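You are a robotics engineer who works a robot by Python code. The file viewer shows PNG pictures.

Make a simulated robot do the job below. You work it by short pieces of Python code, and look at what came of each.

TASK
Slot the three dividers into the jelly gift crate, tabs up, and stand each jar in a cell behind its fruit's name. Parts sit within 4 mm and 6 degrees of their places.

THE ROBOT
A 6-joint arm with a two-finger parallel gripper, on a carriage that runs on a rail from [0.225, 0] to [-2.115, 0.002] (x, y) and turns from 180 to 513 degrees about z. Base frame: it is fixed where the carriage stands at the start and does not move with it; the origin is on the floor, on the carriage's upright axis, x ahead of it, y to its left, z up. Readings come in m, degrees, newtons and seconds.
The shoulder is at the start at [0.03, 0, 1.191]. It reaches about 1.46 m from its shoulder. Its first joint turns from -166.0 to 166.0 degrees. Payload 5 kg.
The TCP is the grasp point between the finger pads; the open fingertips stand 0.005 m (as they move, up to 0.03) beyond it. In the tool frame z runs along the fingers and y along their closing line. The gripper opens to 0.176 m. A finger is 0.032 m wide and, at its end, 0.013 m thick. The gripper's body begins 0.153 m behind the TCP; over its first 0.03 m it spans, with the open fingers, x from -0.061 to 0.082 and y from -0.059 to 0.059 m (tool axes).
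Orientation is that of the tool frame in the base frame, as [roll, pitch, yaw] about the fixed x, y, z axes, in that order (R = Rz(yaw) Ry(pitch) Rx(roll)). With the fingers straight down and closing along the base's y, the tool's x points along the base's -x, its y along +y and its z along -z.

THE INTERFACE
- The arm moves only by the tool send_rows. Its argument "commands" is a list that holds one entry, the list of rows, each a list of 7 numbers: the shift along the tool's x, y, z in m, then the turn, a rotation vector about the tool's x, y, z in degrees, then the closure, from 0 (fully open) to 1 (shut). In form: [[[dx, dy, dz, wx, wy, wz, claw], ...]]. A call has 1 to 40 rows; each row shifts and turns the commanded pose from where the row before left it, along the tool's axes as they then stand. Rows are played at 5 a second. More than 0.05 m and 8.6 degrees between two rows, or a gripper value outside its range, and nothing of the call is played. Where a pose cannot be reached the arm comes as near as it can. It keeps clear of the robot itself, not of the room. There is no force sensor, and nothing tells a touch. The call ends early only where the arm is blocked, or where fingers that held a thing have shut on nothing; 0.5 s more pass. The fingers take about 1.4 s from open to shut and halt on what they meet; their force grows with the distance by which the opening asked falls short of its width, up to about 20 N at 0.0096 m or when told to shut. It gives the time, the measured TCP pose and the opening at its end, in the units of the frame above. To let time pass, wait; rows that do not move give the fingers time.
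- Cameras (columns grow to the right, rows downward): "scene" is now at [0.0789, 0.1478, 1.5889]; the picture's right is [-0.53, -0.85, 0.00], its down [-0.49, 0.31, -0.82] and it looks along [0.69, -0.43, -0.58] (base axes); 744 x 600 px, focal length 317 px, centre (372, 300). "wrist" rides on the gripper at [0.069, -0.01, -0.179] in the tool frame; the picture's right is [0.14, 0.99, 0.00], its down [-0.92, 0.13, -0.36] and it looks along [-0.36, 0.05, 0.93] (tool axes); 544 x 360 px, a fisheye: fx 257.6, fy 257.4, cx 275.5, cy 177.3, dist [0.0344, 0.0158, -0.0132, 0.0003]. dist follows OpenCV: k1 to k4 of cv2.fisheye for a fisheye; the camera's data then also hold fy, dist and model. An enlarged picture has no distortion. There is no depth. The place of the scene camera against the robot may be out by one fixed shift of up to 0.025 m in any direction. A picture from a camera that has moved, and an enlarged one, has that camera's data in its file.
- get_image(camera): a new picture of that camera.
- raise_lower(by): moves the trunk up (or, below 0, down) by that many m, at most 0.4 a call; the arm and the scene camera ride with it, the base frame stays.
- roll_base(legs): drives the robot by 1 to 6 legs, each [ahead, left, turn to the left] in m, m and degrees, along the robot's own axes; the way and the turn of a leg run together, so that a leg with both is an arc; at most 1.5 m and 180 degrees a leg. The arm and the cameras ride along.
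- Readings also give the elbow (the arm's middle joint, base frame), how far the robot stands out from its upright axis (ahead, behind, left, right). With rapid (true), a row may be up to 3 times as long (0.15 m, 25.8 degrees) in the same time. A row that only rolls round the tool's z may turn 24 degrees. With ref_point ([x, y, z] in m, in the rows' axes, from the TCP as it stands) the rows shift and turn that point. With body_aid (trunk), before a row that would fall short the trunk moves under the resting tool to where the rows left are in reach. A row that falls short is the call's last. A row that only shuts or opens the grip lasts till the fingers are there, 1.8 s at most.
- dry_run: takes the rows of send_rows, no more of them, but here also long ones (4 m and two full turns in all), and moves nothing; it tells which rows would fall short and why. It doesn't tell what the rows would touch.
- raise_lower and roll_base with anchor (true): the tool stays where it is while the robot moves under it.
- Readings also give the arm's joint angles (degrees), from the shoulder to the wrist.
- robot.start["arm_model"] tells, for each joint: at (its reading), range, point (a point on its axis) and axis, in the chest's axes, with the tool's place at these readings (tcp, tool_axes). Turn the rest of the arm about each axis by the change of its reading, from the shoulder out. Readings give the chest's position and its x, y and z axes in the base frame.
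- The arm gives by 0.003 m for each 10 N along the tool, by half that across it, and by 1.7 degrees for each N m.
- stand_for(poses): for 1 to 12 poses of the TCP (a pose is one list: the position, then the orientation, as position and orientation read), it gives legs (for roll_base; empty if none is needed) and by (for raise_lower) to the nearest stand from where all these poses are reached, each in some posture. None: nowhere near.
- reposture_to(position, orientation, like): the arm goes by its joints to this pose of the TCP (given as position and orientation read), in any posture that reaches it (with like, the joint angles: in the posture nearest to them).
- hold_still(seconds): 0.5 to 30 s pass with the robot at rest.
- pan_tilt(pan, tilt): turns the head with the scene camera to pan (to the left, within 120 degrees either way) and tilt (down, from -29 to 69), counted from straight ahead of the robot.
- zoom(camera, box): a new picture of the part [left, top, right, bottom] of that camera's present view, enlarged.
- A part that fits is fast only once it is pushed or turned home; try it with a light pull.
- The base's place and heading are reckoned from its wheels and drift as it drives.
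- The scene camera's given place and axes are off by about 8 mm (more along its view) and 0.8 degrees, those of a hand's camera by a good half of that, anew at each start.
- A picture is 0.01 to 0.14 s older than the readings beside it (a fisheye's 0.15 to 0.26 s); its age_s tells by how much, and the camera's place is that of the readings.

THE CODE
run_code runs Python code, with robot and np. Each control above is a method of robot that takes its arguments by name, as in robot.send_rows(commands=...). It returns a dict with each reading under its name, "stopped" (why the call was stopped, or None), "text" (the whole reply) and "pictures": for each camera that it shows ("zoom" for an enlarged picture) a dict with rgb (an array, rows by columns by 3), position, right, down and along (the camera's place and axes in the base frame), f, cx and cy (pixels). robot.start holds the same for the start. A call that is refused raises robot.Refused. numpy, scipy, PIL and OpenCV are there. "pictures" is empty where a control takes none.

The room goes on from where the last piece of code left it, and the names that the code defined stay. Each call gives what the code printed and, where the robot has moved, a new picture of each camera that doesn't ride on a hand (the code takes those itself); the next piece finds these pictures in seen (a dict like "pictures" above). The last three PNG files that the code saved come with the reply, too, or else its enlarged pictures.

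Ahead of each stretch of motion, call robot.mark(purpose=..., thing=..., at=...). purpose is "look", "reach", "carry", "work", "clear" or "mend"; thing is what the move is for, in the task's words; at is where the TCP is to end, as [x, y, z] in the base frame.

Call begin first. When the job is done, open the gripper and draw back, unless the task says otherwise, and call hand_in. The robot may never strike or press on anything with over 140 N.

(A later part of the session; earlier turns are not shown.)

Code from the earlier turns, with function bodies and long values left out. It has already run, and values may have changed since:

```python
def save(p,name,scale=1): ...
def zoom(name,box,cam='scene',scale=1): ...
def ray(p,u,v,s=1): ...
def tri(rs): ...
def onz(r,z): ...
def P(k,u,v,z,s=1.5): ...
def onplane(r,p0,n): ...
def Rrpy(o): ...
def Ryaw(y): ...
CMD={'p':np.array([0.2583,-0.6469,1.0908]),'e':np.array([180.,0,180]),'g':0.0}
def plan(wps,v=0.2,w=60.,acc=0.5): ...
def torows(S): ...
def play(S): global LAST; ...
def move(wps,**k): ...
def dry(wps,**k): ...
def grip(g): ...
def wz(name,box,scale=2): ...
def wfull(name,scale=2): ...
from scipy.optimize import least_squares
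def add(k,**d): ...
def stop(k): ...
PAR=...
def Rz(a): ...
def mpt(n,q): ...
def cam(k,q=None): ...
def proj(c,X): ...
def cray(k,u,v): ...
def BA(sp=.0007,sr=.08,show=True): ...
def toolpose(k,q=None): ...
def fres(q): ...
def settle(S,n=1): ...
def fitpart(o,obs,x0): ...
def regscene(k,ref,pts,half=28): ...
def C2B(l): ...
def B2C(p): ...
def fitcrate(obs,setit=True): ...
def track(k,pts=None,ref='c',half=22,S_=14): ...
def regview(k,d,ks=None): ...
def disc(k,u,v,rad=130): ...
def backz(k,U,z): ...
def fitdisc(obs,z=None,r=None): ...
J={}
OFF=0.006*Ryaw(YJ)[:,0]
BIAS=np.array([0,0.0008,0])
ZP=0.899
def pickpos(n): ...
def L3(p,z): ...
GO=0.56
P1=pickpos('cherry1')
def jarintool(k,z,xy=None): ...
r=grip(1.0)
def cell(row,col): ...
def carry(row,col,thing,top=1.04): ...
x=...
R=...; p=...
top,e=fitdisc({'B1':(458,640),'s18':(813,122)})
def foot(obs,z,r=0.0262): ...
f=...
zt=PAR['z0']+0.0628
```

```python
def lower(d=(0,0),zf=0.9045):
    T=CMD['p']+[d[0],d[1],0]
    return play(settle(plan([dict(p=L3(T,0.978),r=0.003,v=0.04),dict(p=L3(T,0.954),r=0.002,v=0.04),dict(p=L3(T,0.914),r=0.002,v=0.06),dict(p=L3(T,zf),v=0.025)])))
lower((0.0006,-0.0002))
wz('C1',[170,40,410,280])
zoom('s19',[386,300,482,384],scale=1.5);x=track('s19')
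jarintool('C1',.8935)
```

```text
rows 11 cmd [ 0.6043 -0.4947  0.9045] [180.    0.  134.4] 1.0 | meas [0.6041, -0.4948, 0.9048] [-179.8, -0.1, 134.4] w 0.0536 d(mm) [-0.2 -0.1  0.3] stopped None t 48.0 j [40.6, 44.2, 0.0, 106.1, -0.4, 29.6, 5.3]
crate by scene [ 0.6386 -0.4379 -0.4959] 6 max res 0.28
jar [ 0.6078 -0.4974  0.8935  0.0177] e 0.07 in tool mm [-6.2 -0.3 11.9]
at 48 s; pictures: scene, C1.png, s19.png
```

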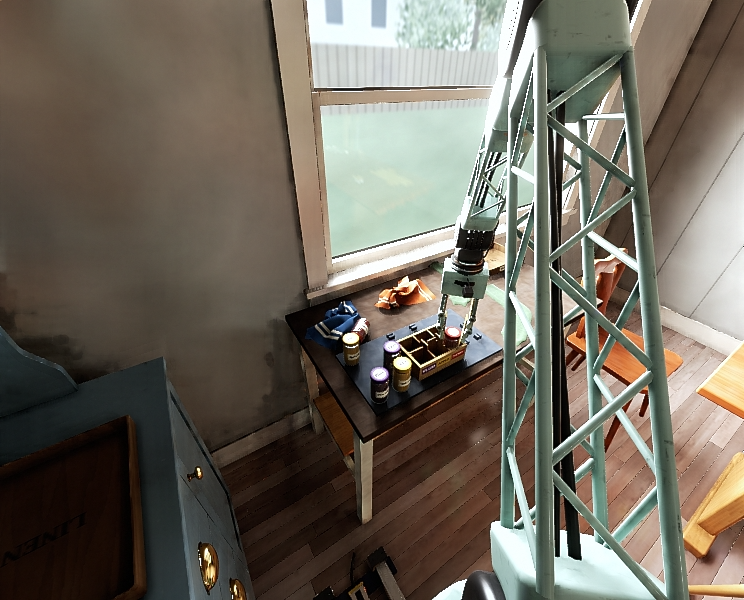

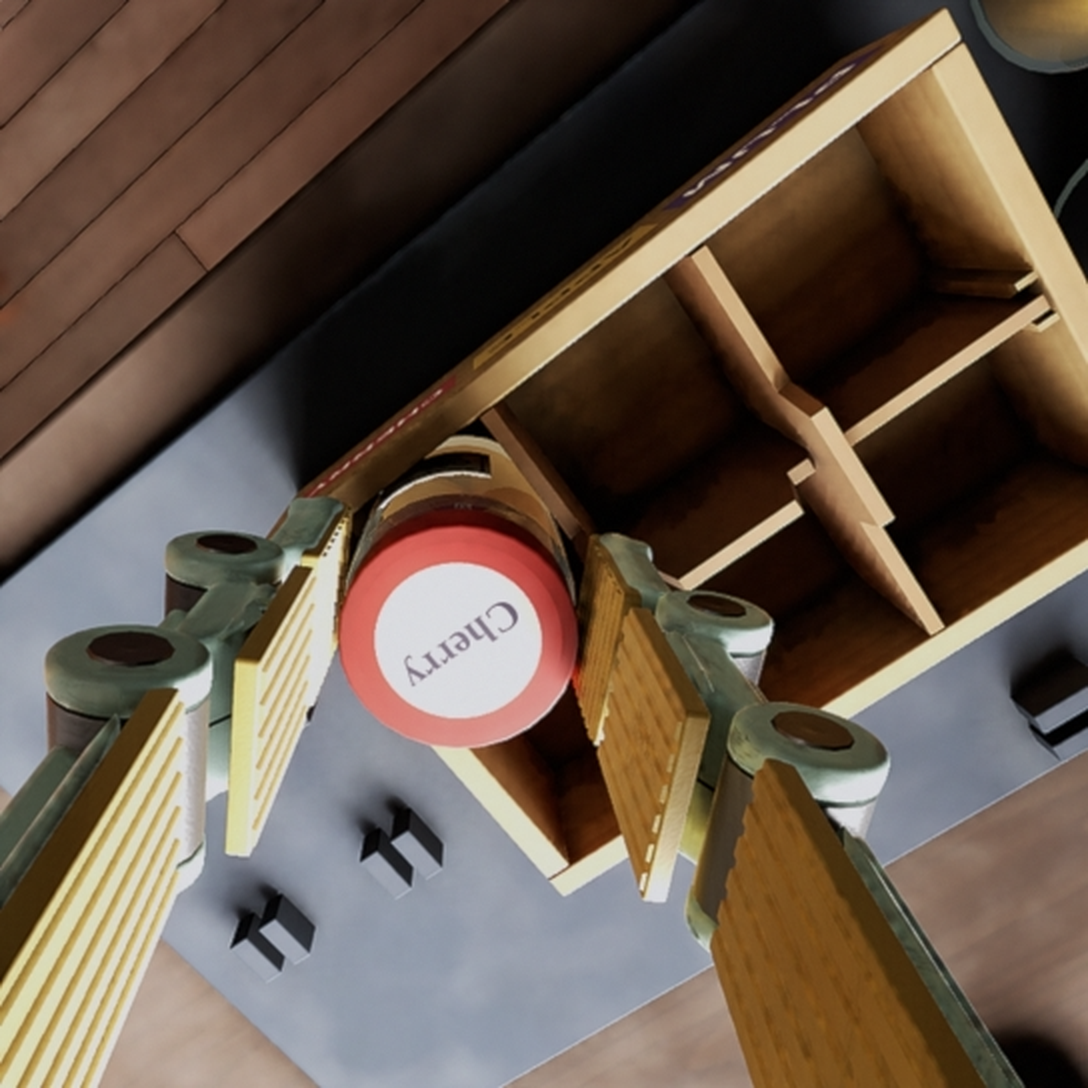

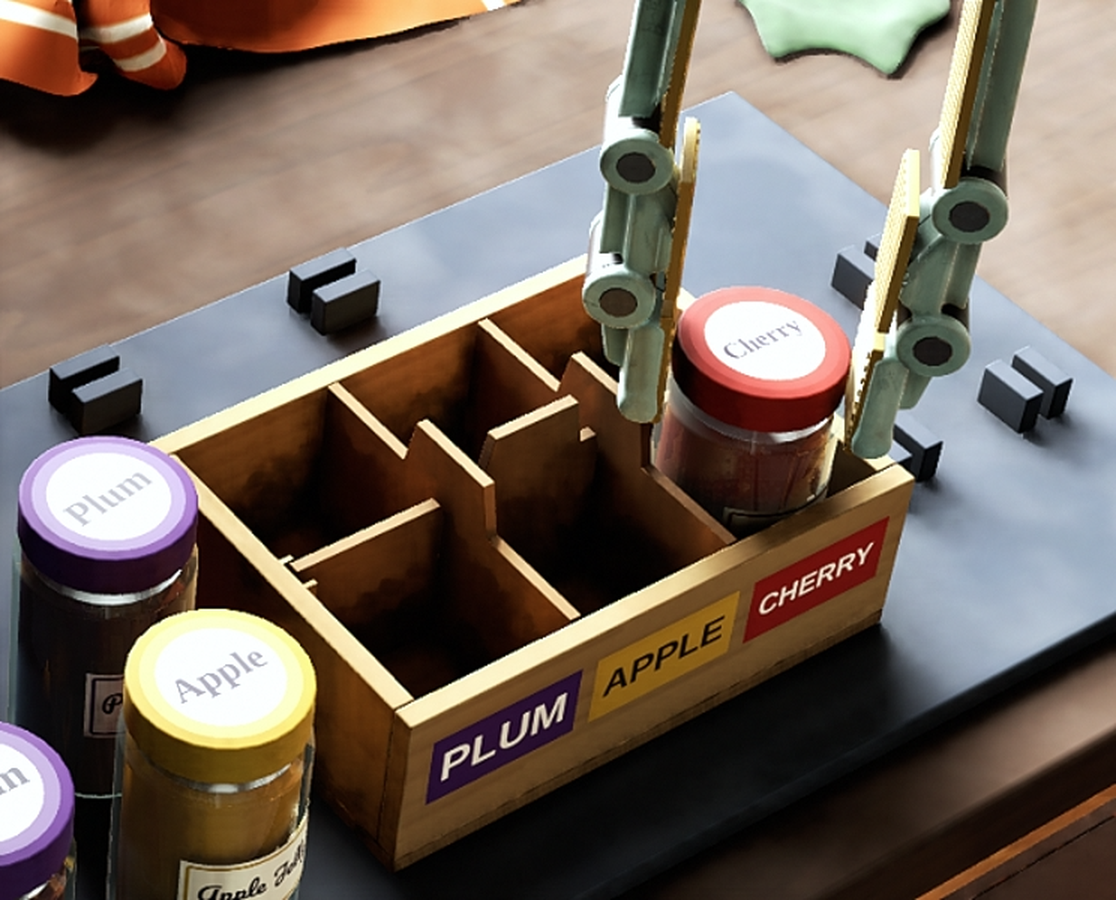

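```python
def release(thing):
    robot.mark(purpose='clear',thing=thing,at=L3(CMD['p'],0.965))
    r=grip(0.61)
    assert r['grip_width']>0.064
def fetch(n,thing,k):
    P1=pickpos(n)+[0.0005,0.0003,0]
    robot.mark(purpose='reach',thing=thing,at=L3(P1,ZP))
    r=move([dict(p=L3(CMD['p'],0.972),r=0.03,v=0.12),dict(p=L3(P1,0.965),g=GO,r=0.025,v=0.2),dict(p=L3(P1,0.928),v=0.06)])
    wz(k,[170,60,390,280]);t,x,e=jarintool(k,.887)
    assert r['grip_width']>0.074 and abs(t[1])<0.003 and abs(t[0]+0.006)<0.003 and abs(x[3]-.0175)<.001
    move([dict(p=P1,v=0.06)])
    r=grip(1.0)
    assert 0.048<r['grip_width']<0.056
release('cherry jar')
fetch('apple2','apple jar','D1')
carry('B','A','apple jar')
wz('E1',[170,40,410,280])
zoom('s20',[386,290,482,384],scale=1.5);x=track('s20')
```

```text
rows 1 cmd [ 0.6043 -0.4947  0.9045] [180.    0.  134.4] 0.61 | meas [0.6041, -0.4948, 0.9048] [-179.8, -0.1, 134.4] w 0.069 d(mm) [-0.2 -0.1  0.3] stopped None t 48.7 j [40.6, 44.2, 0.0, 106.1, -0.4, 29.6, 5.3]
rows 14 cmd [ 0.7559 -0.203   0.928 ] [180.    0.  134.4] 0.56 | meas [0.7564, -0.2035, 0.9292] [-179.9, 0.0, 134.7] w 0.0768 d(mm) [ 0.5 -0.5  1.2] stopped None t 51.9 j [15.6, 42.4, 0.0, 106.3, -0.1, 31.4, 29.8]
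jar [ 0.7569 -0.2068  0.887   0.0174] e 0.06 in tool mm [-4.6 -1.2 41.4]
rows 4 cmd [ 0.7559 -0.203   0.899 ] [180.    0.  134.4] 0.56 | meas [0.7552, -0.2014, 0.9004] [180.0, 0.0, 134.7] w 0.0768 d(mm) [-0.7  1.6  1.4] stopped None t 53.1 j [15.6, 44.4, 0.0, 106.8, 0.0, 28.8, 29.7]
rows 1 cmd [ 0.7559 -0.203   0.899 ] [180.    0.  134.4] 1.0 | meas [0.755, -0.2013, 0.9007] [180.0, 0.0, 134.7] w 0.0535 d(mm) [-0.9  1.7  1.7] stopped None t 54.3 j [15.6, 44.4, 0.0, 106.9, 0.1, 28.7, 29.7]
rows 18 cmd [ 0.6647 -0.4349  0.988 ] [180.    0.  134.4] 1.0 | meas [0.6666, -0.4339, 0.9876] [180.0, 0.0, 134.7] w 0.0535 d(mm) [ 1.9  1.  -0.4] stopped None t 58.1 j [34.3, 39.3, 0.0, 103.0, 0.0, 37.7, 11.0]
crate by scene [ 0.6386 -0.4379 -0.5269] 6 max res 0.25
at 58 s; pictures: scene, D1.png, E1.png, s20.png
```

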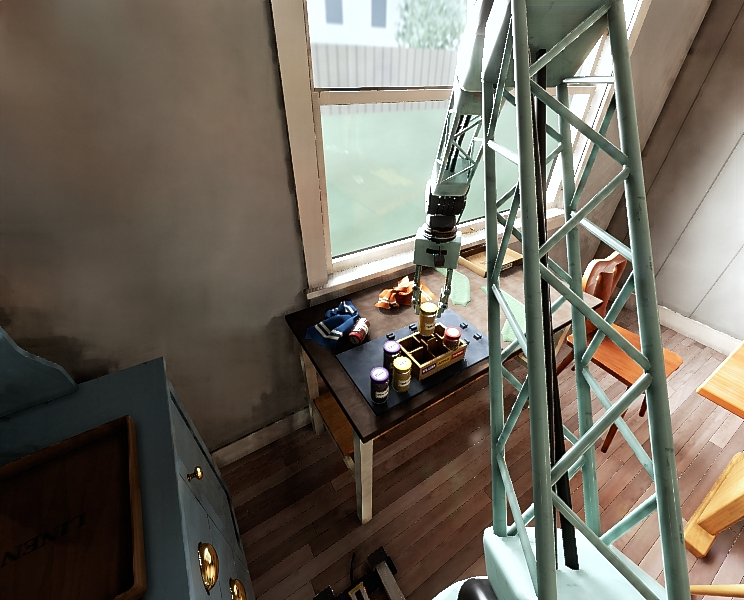

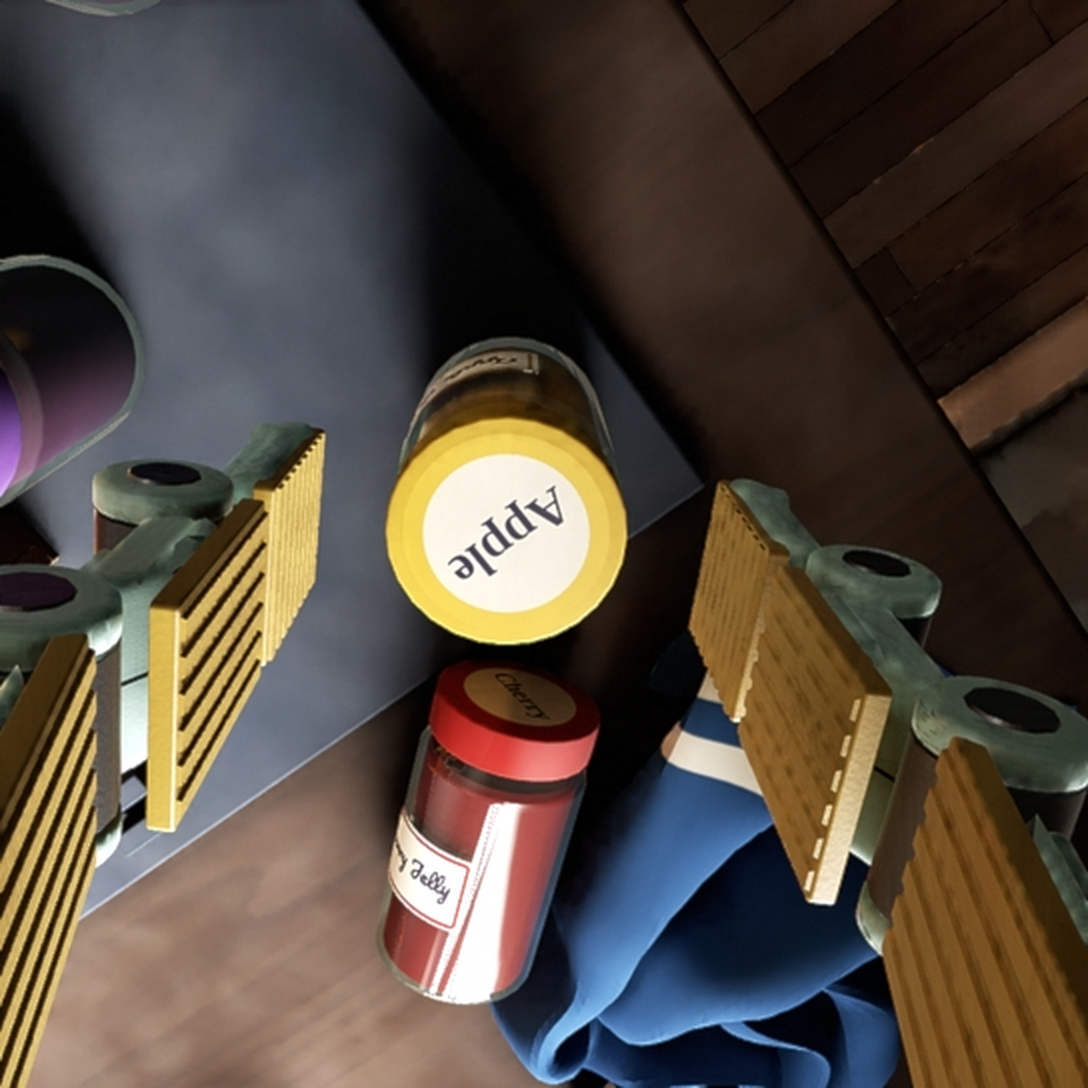

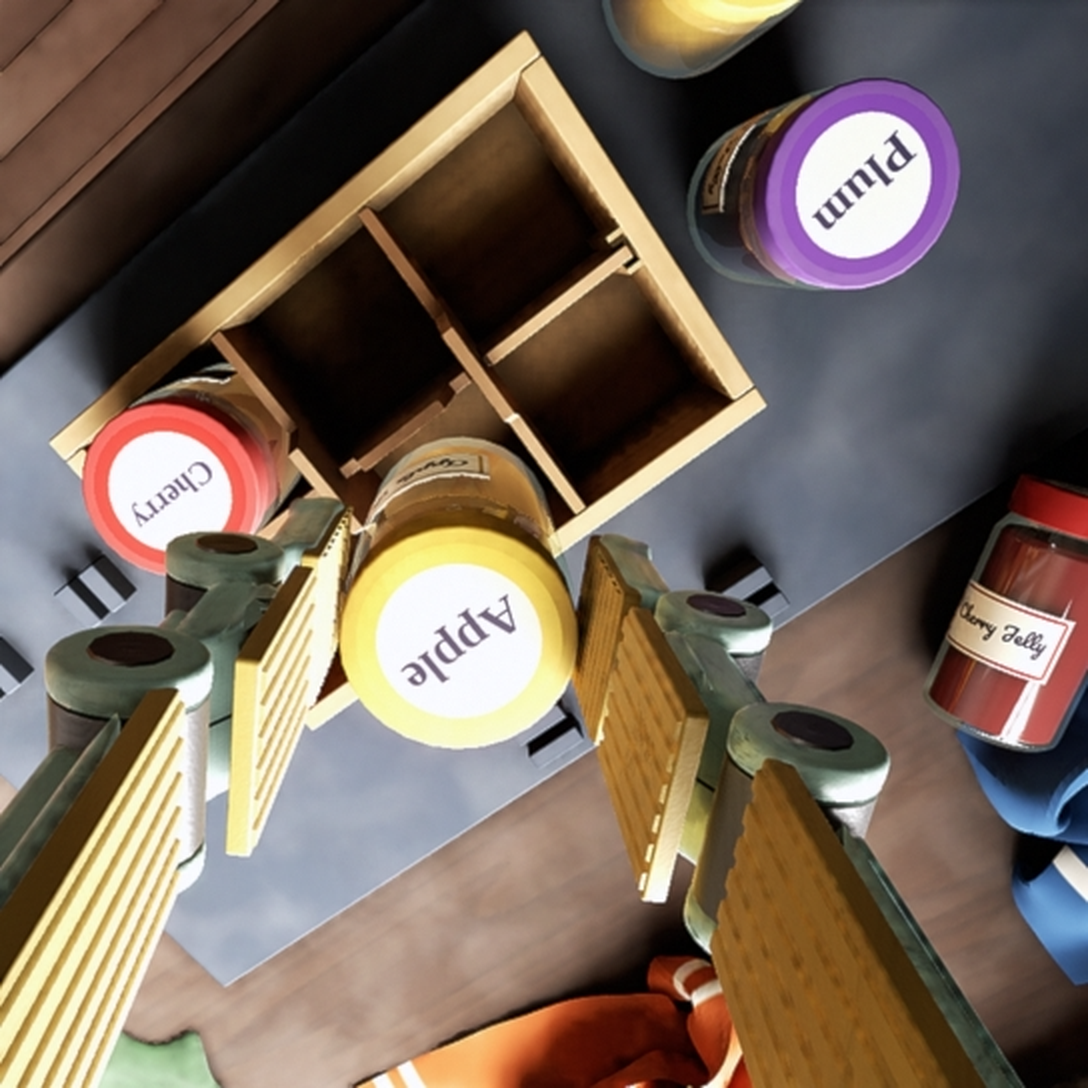

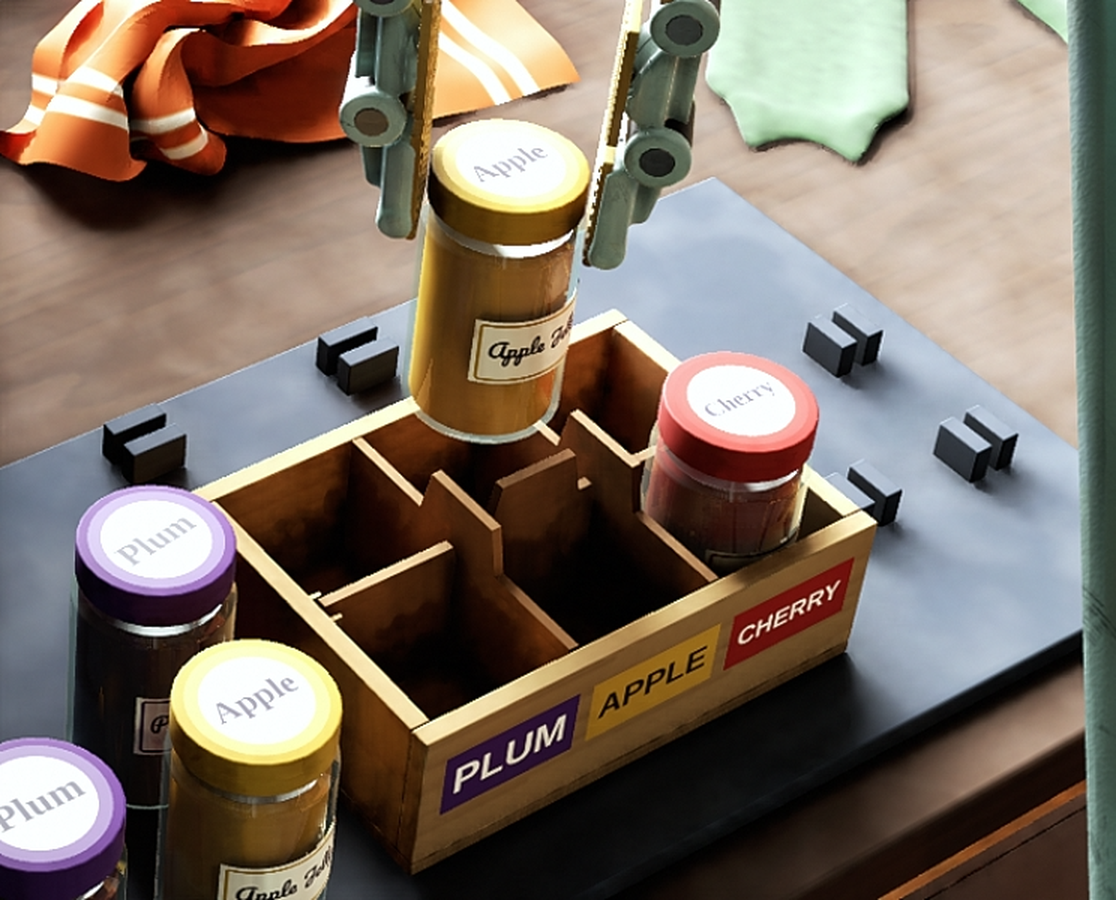

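```python
PAR.update(cx=x[0],cy=x[1],ca=x[2])
p,R=regview('E1',{'E1':dict(c_o_FC=(50,441),c_o_FP=(526,30),c_o_BP=(767,405),c_o_BC=(314,729),c_i_FP=(520,73),c_i_BP=(734,400))})
top,e=fitdisc({'E1':(458,640),'s20':(510,162)});print(top,e,'in tool',R.T@(top[:3]-p),'vs cell mm',(top[:3]-cell('B','A'))*1000)
f=foot({'E1':[(468,437),(430,444),(400,463),(510,451),(538,475)],'s20':[(495,444),(460,437),(425,417),(535,433),(408,385)]},top[2]-0.099);print((f-cell('B','A'))*1000)
print('S1 front end',B2C(onz(cray('E1',216,335),zt)),'S2 ends',B2C(onz(cray('E1',364,209),zt)),B2C(onz(cray('E1',579,510),zt)))
```

```text
view [-0.0001 -0.0011  0.0035 -0.0754 -0.0099 -0.0009] res [-0.7  1.7  0.3 -0.6  0.6 -0.4 -2.2  1.1  0.5 -0.7  0.7  0.1] 
 tcp [ 0.6657 -0.4339  0.9911] -cmd mm [1.  1.  3.1] [-179.9645   -0.0664  134.6282]
[ 0.6712 -0.4395  0.9758  0.0181] 1.3227578876113188 in tool [-0.0078  0.      0.0153] vs cell mm [  2.218   -1.0439 188.8624]
foot [ 0.6703 -0.4396] [ 0.6  0.1  0.1  0.9  2.  -0.  -1.2 -1.6 -0.7 -0.9]
[ 1.3446 -1.1576 89.8624]
S1 front end [-0.0582 -0.0301  0.0628] S2 ends [-0.0581  0.0304  0.0628] [0.0578 0.0287 0.0628]
at 58 s; pictures: none, as the robot has not moved
```

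```python
print('scene only',(onz(cray('s20',510,162),0.9758)-cell('B','A'))*1000)
lower((-0.0007,0.0002))
wz('F1',[170,40,410,280])
zoom('s21',[386,300,482,384],scale=1.5);x=track('s21')
jarintool('F1',.8935)
```

```text
scene only [  2.2449  -0.3837 188.823 ]
rows 11 cmd [ 0.664  -0.4347  0.9045] [180.    0.  134.4] 1.0 | meas [0.6638, -0.4345, 0.9062] [179.8, -0.1, 134.7] w 0.0535 d(mm) [-0.2  0.2  1.7] stopped None t 60.3 j [34.5, 44.8, 0.0, 104.6, 0.3, 30.6, 10.6]
crate by scene [ 0.6386 -0.4381 -0.5245] 6 max res 0.27
jar [ 0.6688 -0.4392  0.8935  0.0178] e 0.12 in tool mm [-6.8 -0.1 12.8]
at 60 s; pictures: scene, F1.png, s21.png
```

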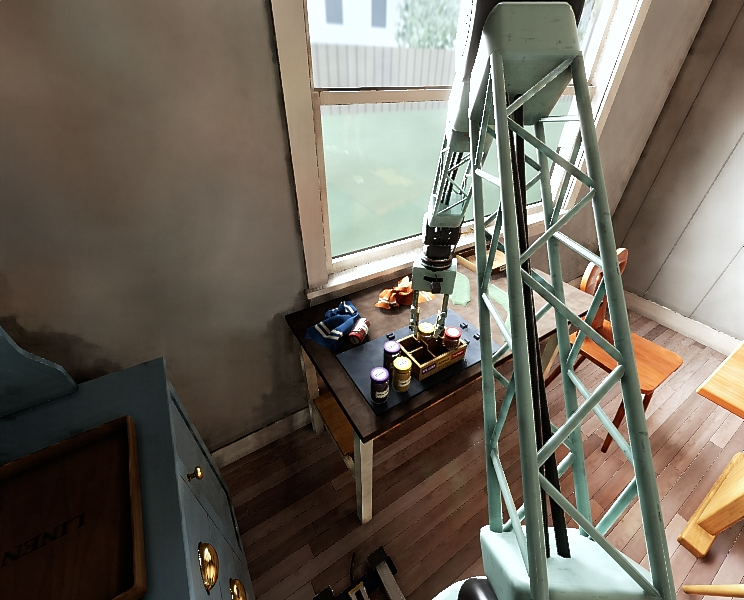

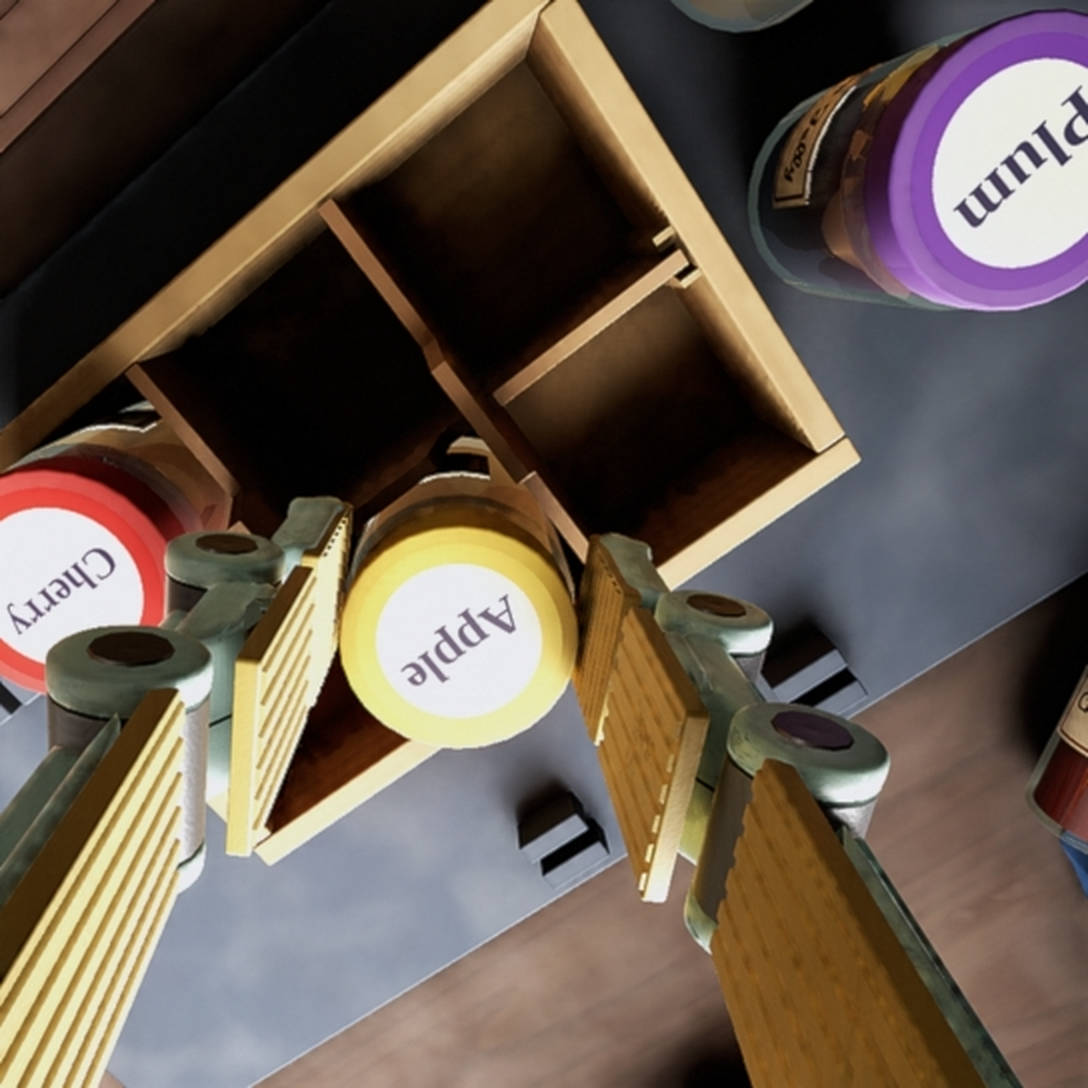

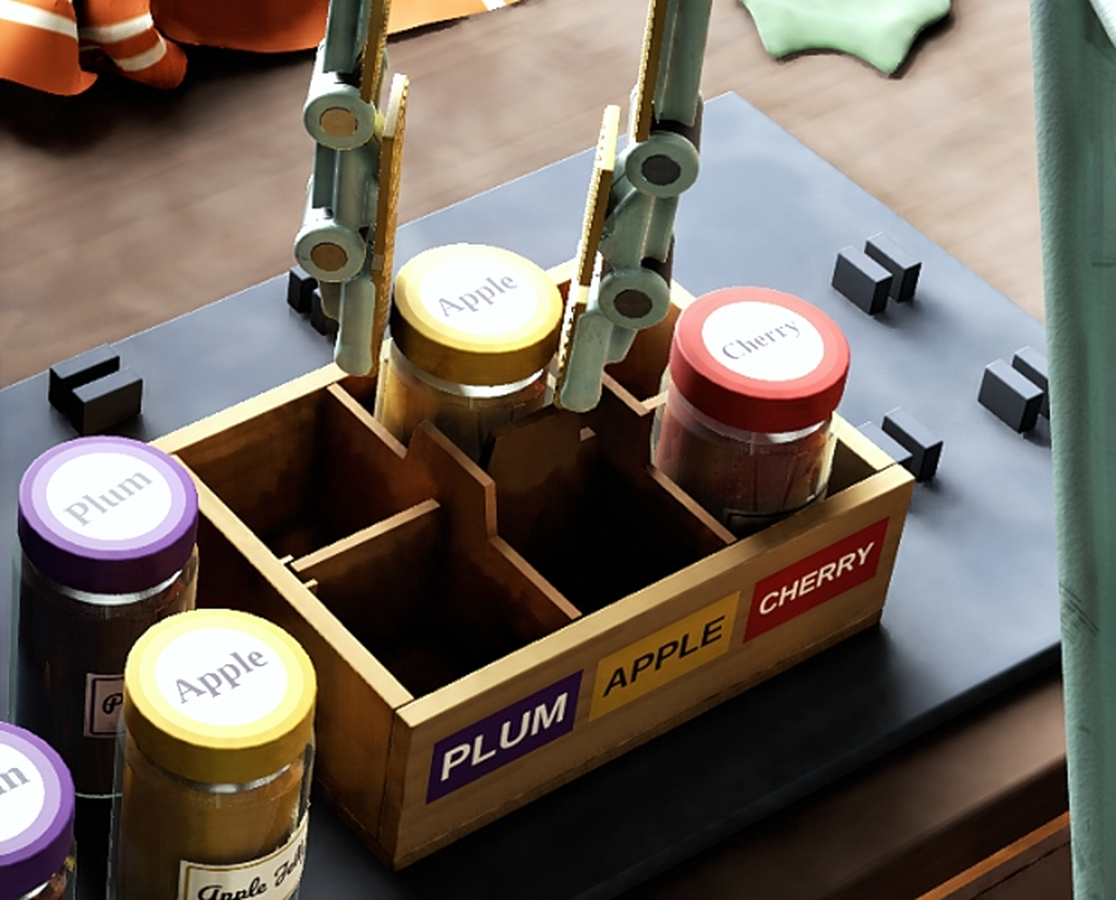

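```python
PAR.update(cx=x[0],cy=x[1],ca=x[2])
release('apple jar')
fetch('apple1','apple jar','G1')
carry('F','A','apple jar',top=1.032)
wz('H1',[150,20,420,280])
zoom('s22',[386,300,482,384],scale=1.5);x=track('s22')
```

```text
rows 1 cmd [ 0.664  -0.4347  0.9045] [180.    0.  134.4] 0.61 | meas [0.6634, -0.4344, 0.9039] [179.8, 0.0, 134.7] w 0.0686 d(mm) [-0.6  0.3 -0.6] stopped None t 61.1 j [34.5, 44.8, 0.0, 104.6, 0.3, 30.5, 10.6]
rows 11 cmd [ 0.5849 -0.2789  0.928 ] [180.    0.  134.4] 0.56 | meas [0.5861, -0.2796, 0.9283] [-179.8, 0.2, 134.6] w 0.0769 d(mm) [ 1.2 -0.7  0.3] stopped None t 63.8 j [26.5, 36.2, 0.0, 124.1, -0.6, 19.6, 19.4]
jar [ 0.5875 -0.2822  0.887   0.0176] e 0.06 in tool mm [-5.2 -1.2 41.2]
rows 4 cmd [ 0.5849 -0.2789  0.899 ] [180.    0.  134.4] 0.56 | meas [0.5849, -0.2793, 0.8993] [-179.9, 0.2, 134.6] w 0.0769 d(mm) [-0.  -0.4  0.3] stopped None t 65.0 j [26.5, 38.7, 0.0, 124.5, -0.7, 16.7, 19.5]
rows 1 cmd [ 0.5849 -0.2789  0.899 ] [180.    0.  134.4] 1.0 | meas [0.5849, -0.2795, 0.8991] [-180.0, 0.1, 134.7] w 0.0539 d(mm) [-0.  -0.6  0.1] stopped None t 66.1 j [26.7, 38.7, 0.0, 124.5, 0.0, 16.6, 18.7]
rows 14 cmd [ 0.604  -0.4345  0.988 ] [180.    0.  134.4] 1.0 | meas [0.6057, -0.4334, 0.9871] [-179.9, 0.1, 134.7] w 0.0539 d(mm) [ 1.7  1.1 -0.9] stopped None t 69.2 j [37.0, 36.3, 0.0, 110.1, -0.2, 33.5, 8.5]
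crate by scene [ 0.6387 -0.4381 -0.5081] 6 max res 0.31
at 69 s; pictures: scene, G1.png, H1.png, s22.png
```

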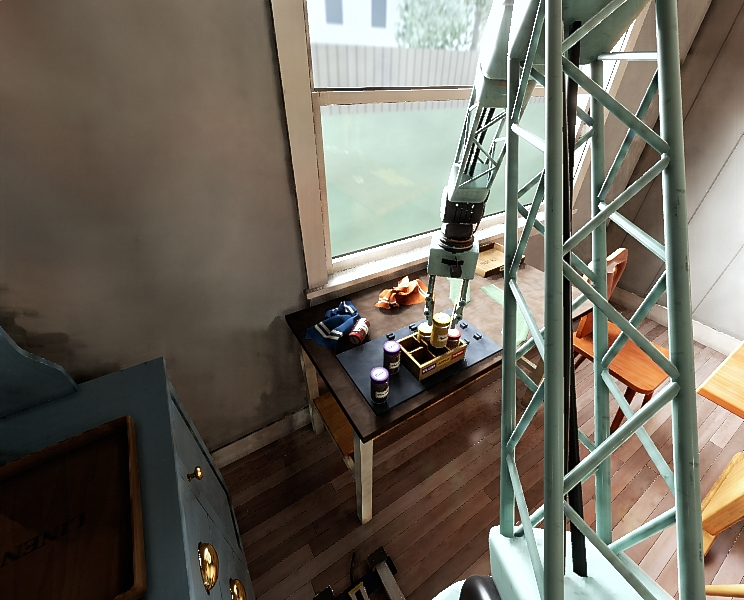

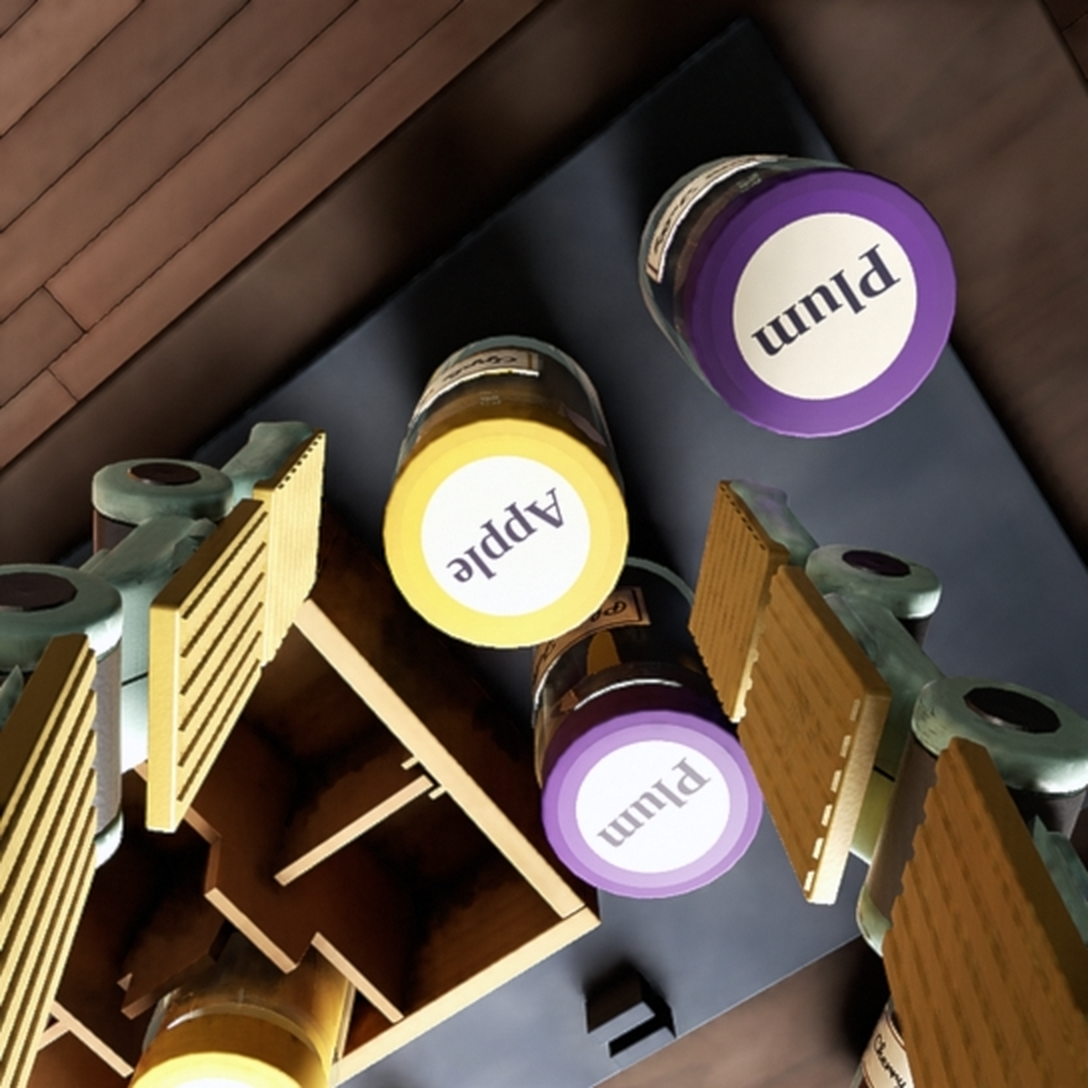

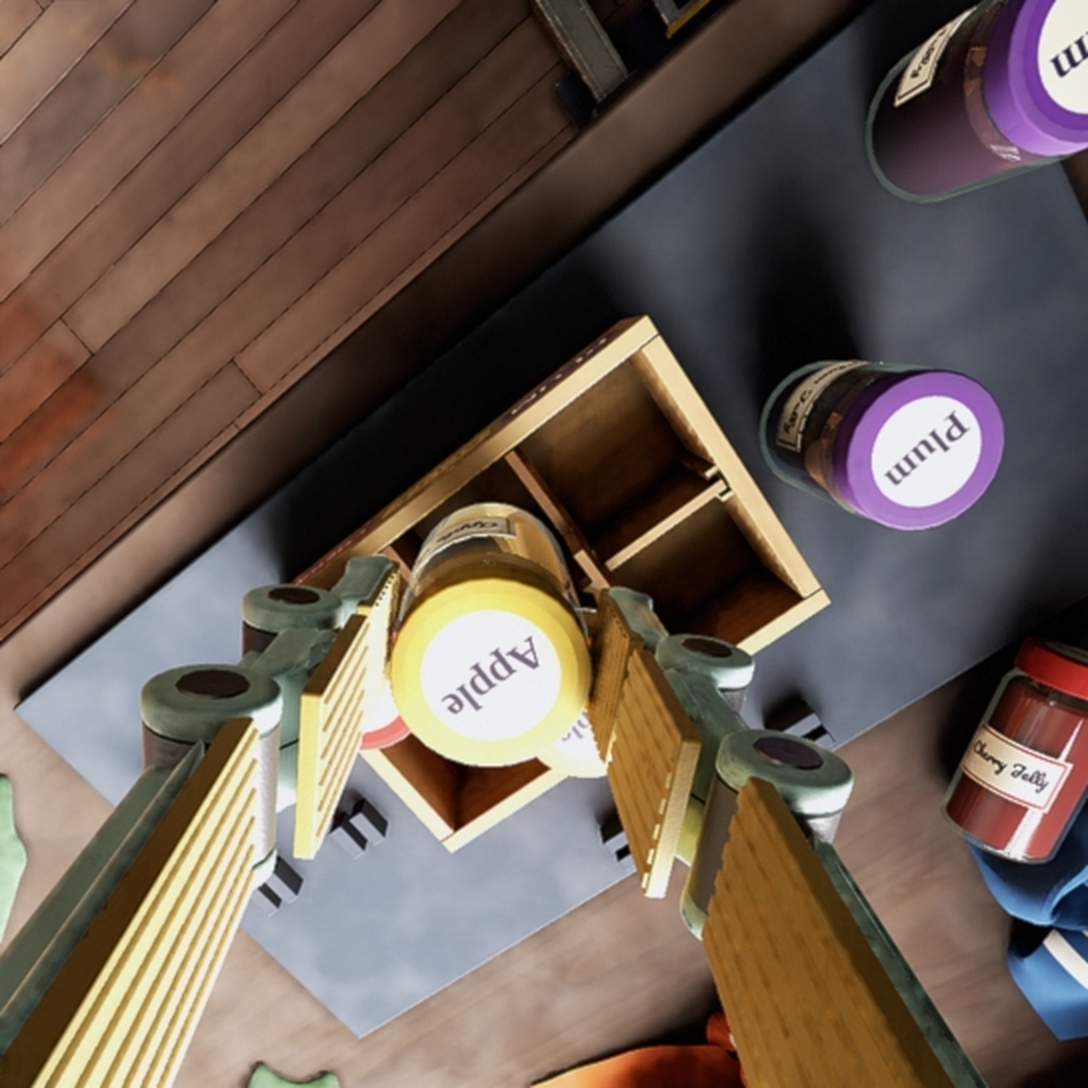

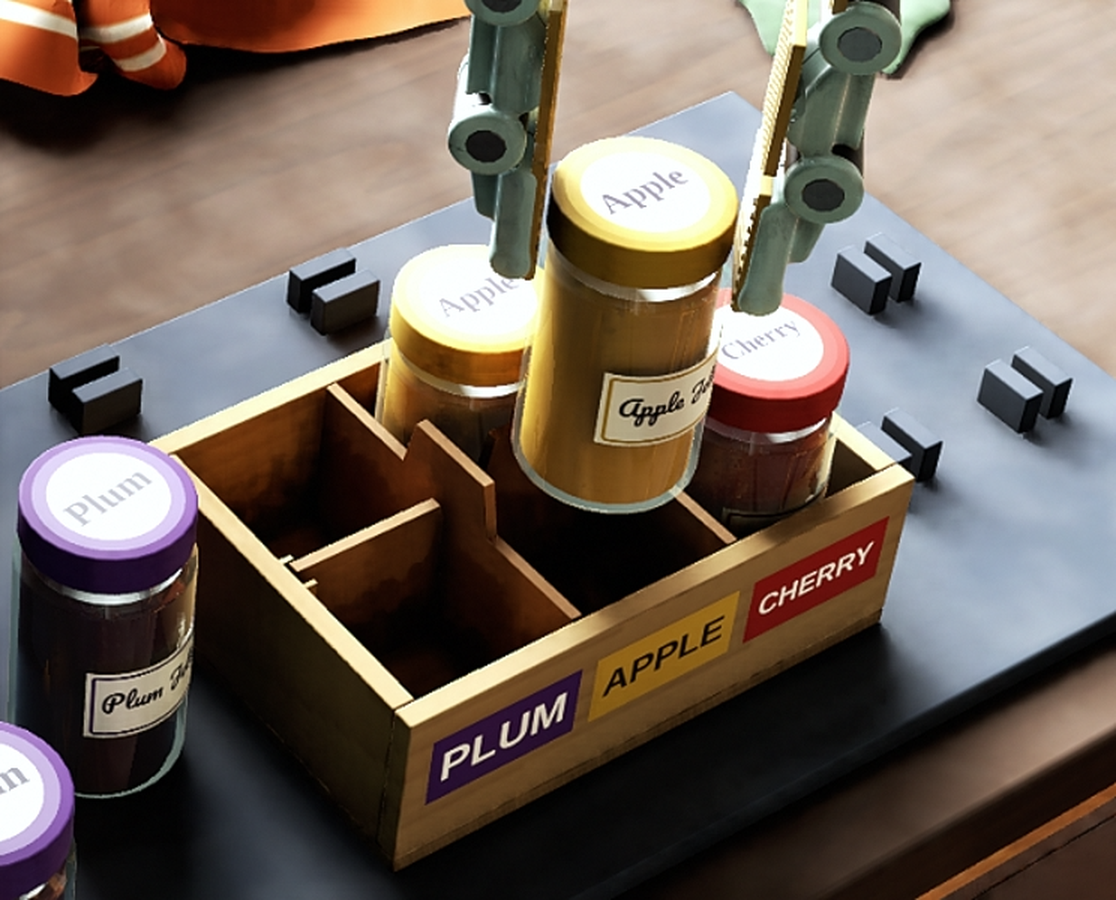

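```python
PAR.update(cx=x[0],cy=x[1],ca=x[2])
p,R=regview('H1',{'H1':dict(c_o_FP=(647,314),c_o_BP=(831,602),c_o_BC=(450,853),c_i_FP=(641,349),c_i_BP=(804,598),c_i_BC=(454,833))})
top,e=fitdisc({'H1':(490,675)},z=p[2]-0.0122);print(top,e,'in tool',R.T@(top[:3]-p),'vs cell mm',(top[:3]-cell('F','A'))*1000)
print('scene only',(onz(cray('s22',645,189),top[2])-cell('F','A'))*1000)
f=foot({'H1':[(497,502),(465,508),(440,524),(530,513),(555,536)],'s22':[(615,514),(570,505),(530,479),(660,506),(511,440)]},top[2]-0.099);print((f-cell('F','A'))*1000)
print('S1 front end',B2C(onz(cray('H1',387,548),zt)),'S2 front',B2C(onz(cray('H1',509,454),zt)))
```

```text
view [ 0.0007 -0.0001 -0.0007  0.0094 -0.0187  0.0249] res [-0.6  1.5  0.1 -0.1  1.1 -0.2 -0.5 -0.8  0.6  0.4 -0.2 -0.8] 
 tcp [ 0.6054 -0.4329  0.9864] -cmd mm [ 1.4  1.6 -1.6] [-179.9156    0.049   134.5582]
[ 0.619  -0.4404  0.9742  0.0259] 2.5361595181343266 in tool [-0.0149  0.0045  0.0122] vs cell mm [ 10.7087  -2.3202 187.236 ]
scene only [  2.558   -1.0079 187.236 ]
foot [ 0.6093 -0.438 ] [ 1.3  0.8  0.6  1.1  1.2 -1.4 -1.6 -1.4 -0.8  0.2]
[ 1.004   0.0666 88.236 ]
S1 front end [-0.0585 -0.0296  0.0628] S2 front [-0.058   0.0298  0.0628]
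at 69 s; pictures: none, as the robot has not moved
```

```python
print((onz(cray('H1',490,675),top[2])-cell('F','A'))*1000)
r=lower((-0.0007,-0.0001))
wz('I1',[150,20,420,280])
zoom('s23',[386,300,482,384],scale=1.5);x=track('s23')
```

```text
[  0.6071   1.3067 187.236 ]
rows 11 cmd [ 0.6033 -0.4346  0.9045] [180.    0.  134.4] 1.0 | meas [0.6049, -0.4333, 0.9055] [179.9, 0.0, 134.7] w 0.0539 d(mm) [1.6 1.3 1. ] stopped None t 71.5 j [37.1, 42.4, 0.0, 111.4, 0.1, 26.2, 8.1]
crate by scene [ 0.6386 -0.438  -0.4995] 6 max res 0.25
at 72 s; pictures: scene, I1.png, s23.png
```

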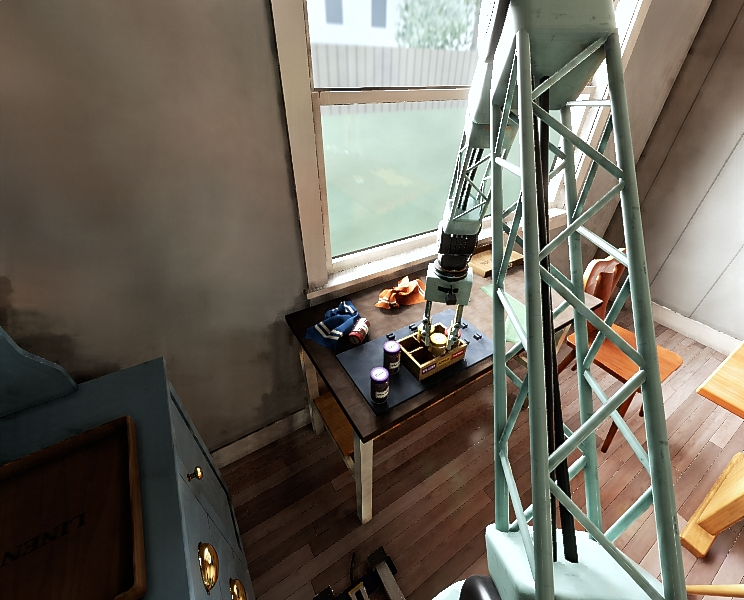

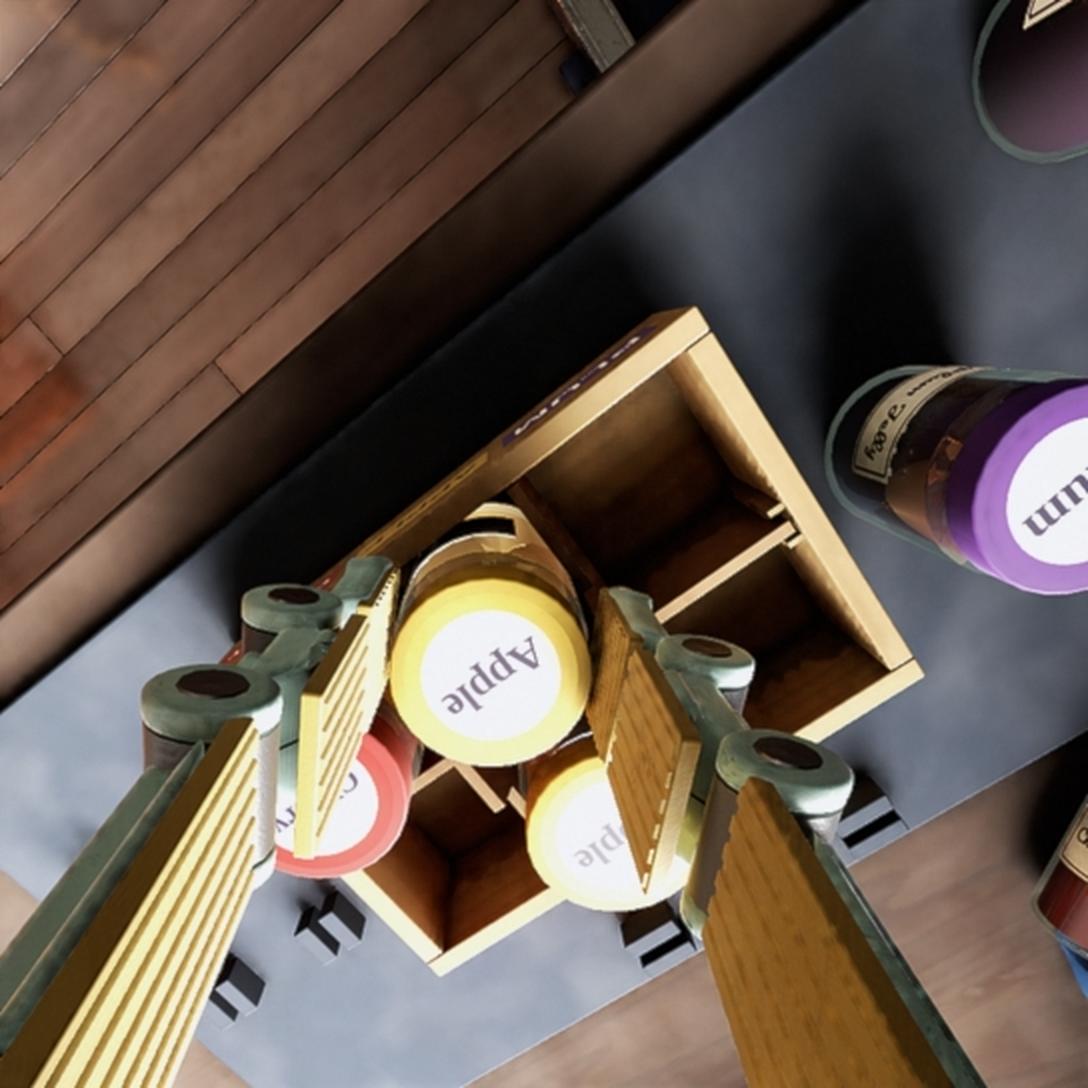

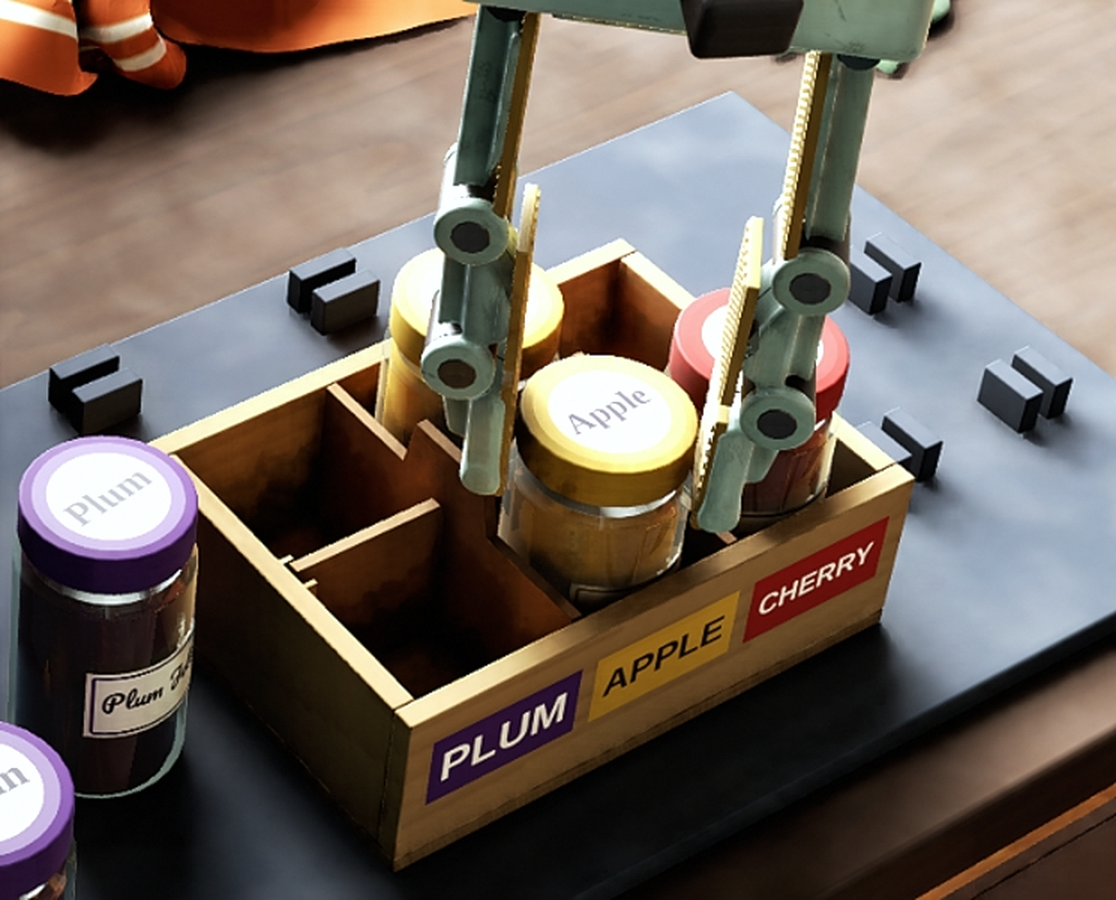

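```python
PAR.update(cx=x[0],cy=x[1],ca=x[2])
BIAS=np.array([0.0007,0.0008,0])
release('apple jar')
fetch('plum2','plum jar','J1')
carry('B','P','plum jar',top=1.014)
wz('K1',[150,20,420,280])
zoom('s24',[376,300,472,384],scale=1.5);x=track('s24')
```

```text
rows 1 cmd [ 0.6033 -0.4346  0.9045] [180.    0.  134.4] 0.61 | meas [0.6049, -0.4341, 0.9038] [179.7, 0.0, 134.7] w 0.069 d(mm) [ 1.6  0.5 -0.7] stopped None t 72.3 j [37.2, 42.5, 0.0, 111.4, 0.3, 26.1, 7.8]
rows 10 cmd [ 0.6566 -0.2932  0.928 ] [180.    0.  134.4] 0.56 | meas [0.6556, -0.2939, 0.9274] [-179.9, -0.1, 134.5] w 0.0747 d(mm) [-1.  -0.7 -0.6] stopped None t 74.6 j [25.0, 39.4, 0.0, 114.7, -0.1, 26.0, 20.4]
jar [ 0.6609 -0.2957  0.887   0.0173] e 0.07 in tool mm [-3.6 -0.2 40.3]
rows 4 cmd [ 0.6566 -0.2932  0.899 ] [180.    0.  134.4] 0.56 | meas [0.6579, -0.2926, 0.8994] [180.0, -0.1, 134.5] w 0.0747 d(mm) [1.3 0.6 0.4] stopped None t 75.8 j [25.0, 41.6, 0.0, 115.1, 0.1, 23.3, 20.3]
rows 1 cmd [ 0.6566 -0.2932  0.899 ] [180.    0.  134.4] 1.0 | meas [0.6577, -0.2927, 0.8995] [179.9, 0.0, 134.6] w 0.0527 d(mm) [1.1 0.5 0.5] stopped None t 77.0 j [25.1, 41.6, 0.0, 115.1, 0.3, 23.2, 20.0]
rows 10 cmd [ 0.6646 -0.3739  0.988 ] [180.    0.  134.4] 1.0 | meas [0.6649, -0.3737, 0.988] [179.9, -0.1, 134.6] w 0.0527 d(mm) [0.3 0.2 0. ] stopped None t 79.4 j [30.6, 37.4, 0.0, 107.5, 0.3, 35.1, 14.7]
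crate by scene [ 0.6384 -0.4378 -0.5437] 6 max res 0.26
at 79 s; pictures: scene, J1.png, K1.png, s24.png
```

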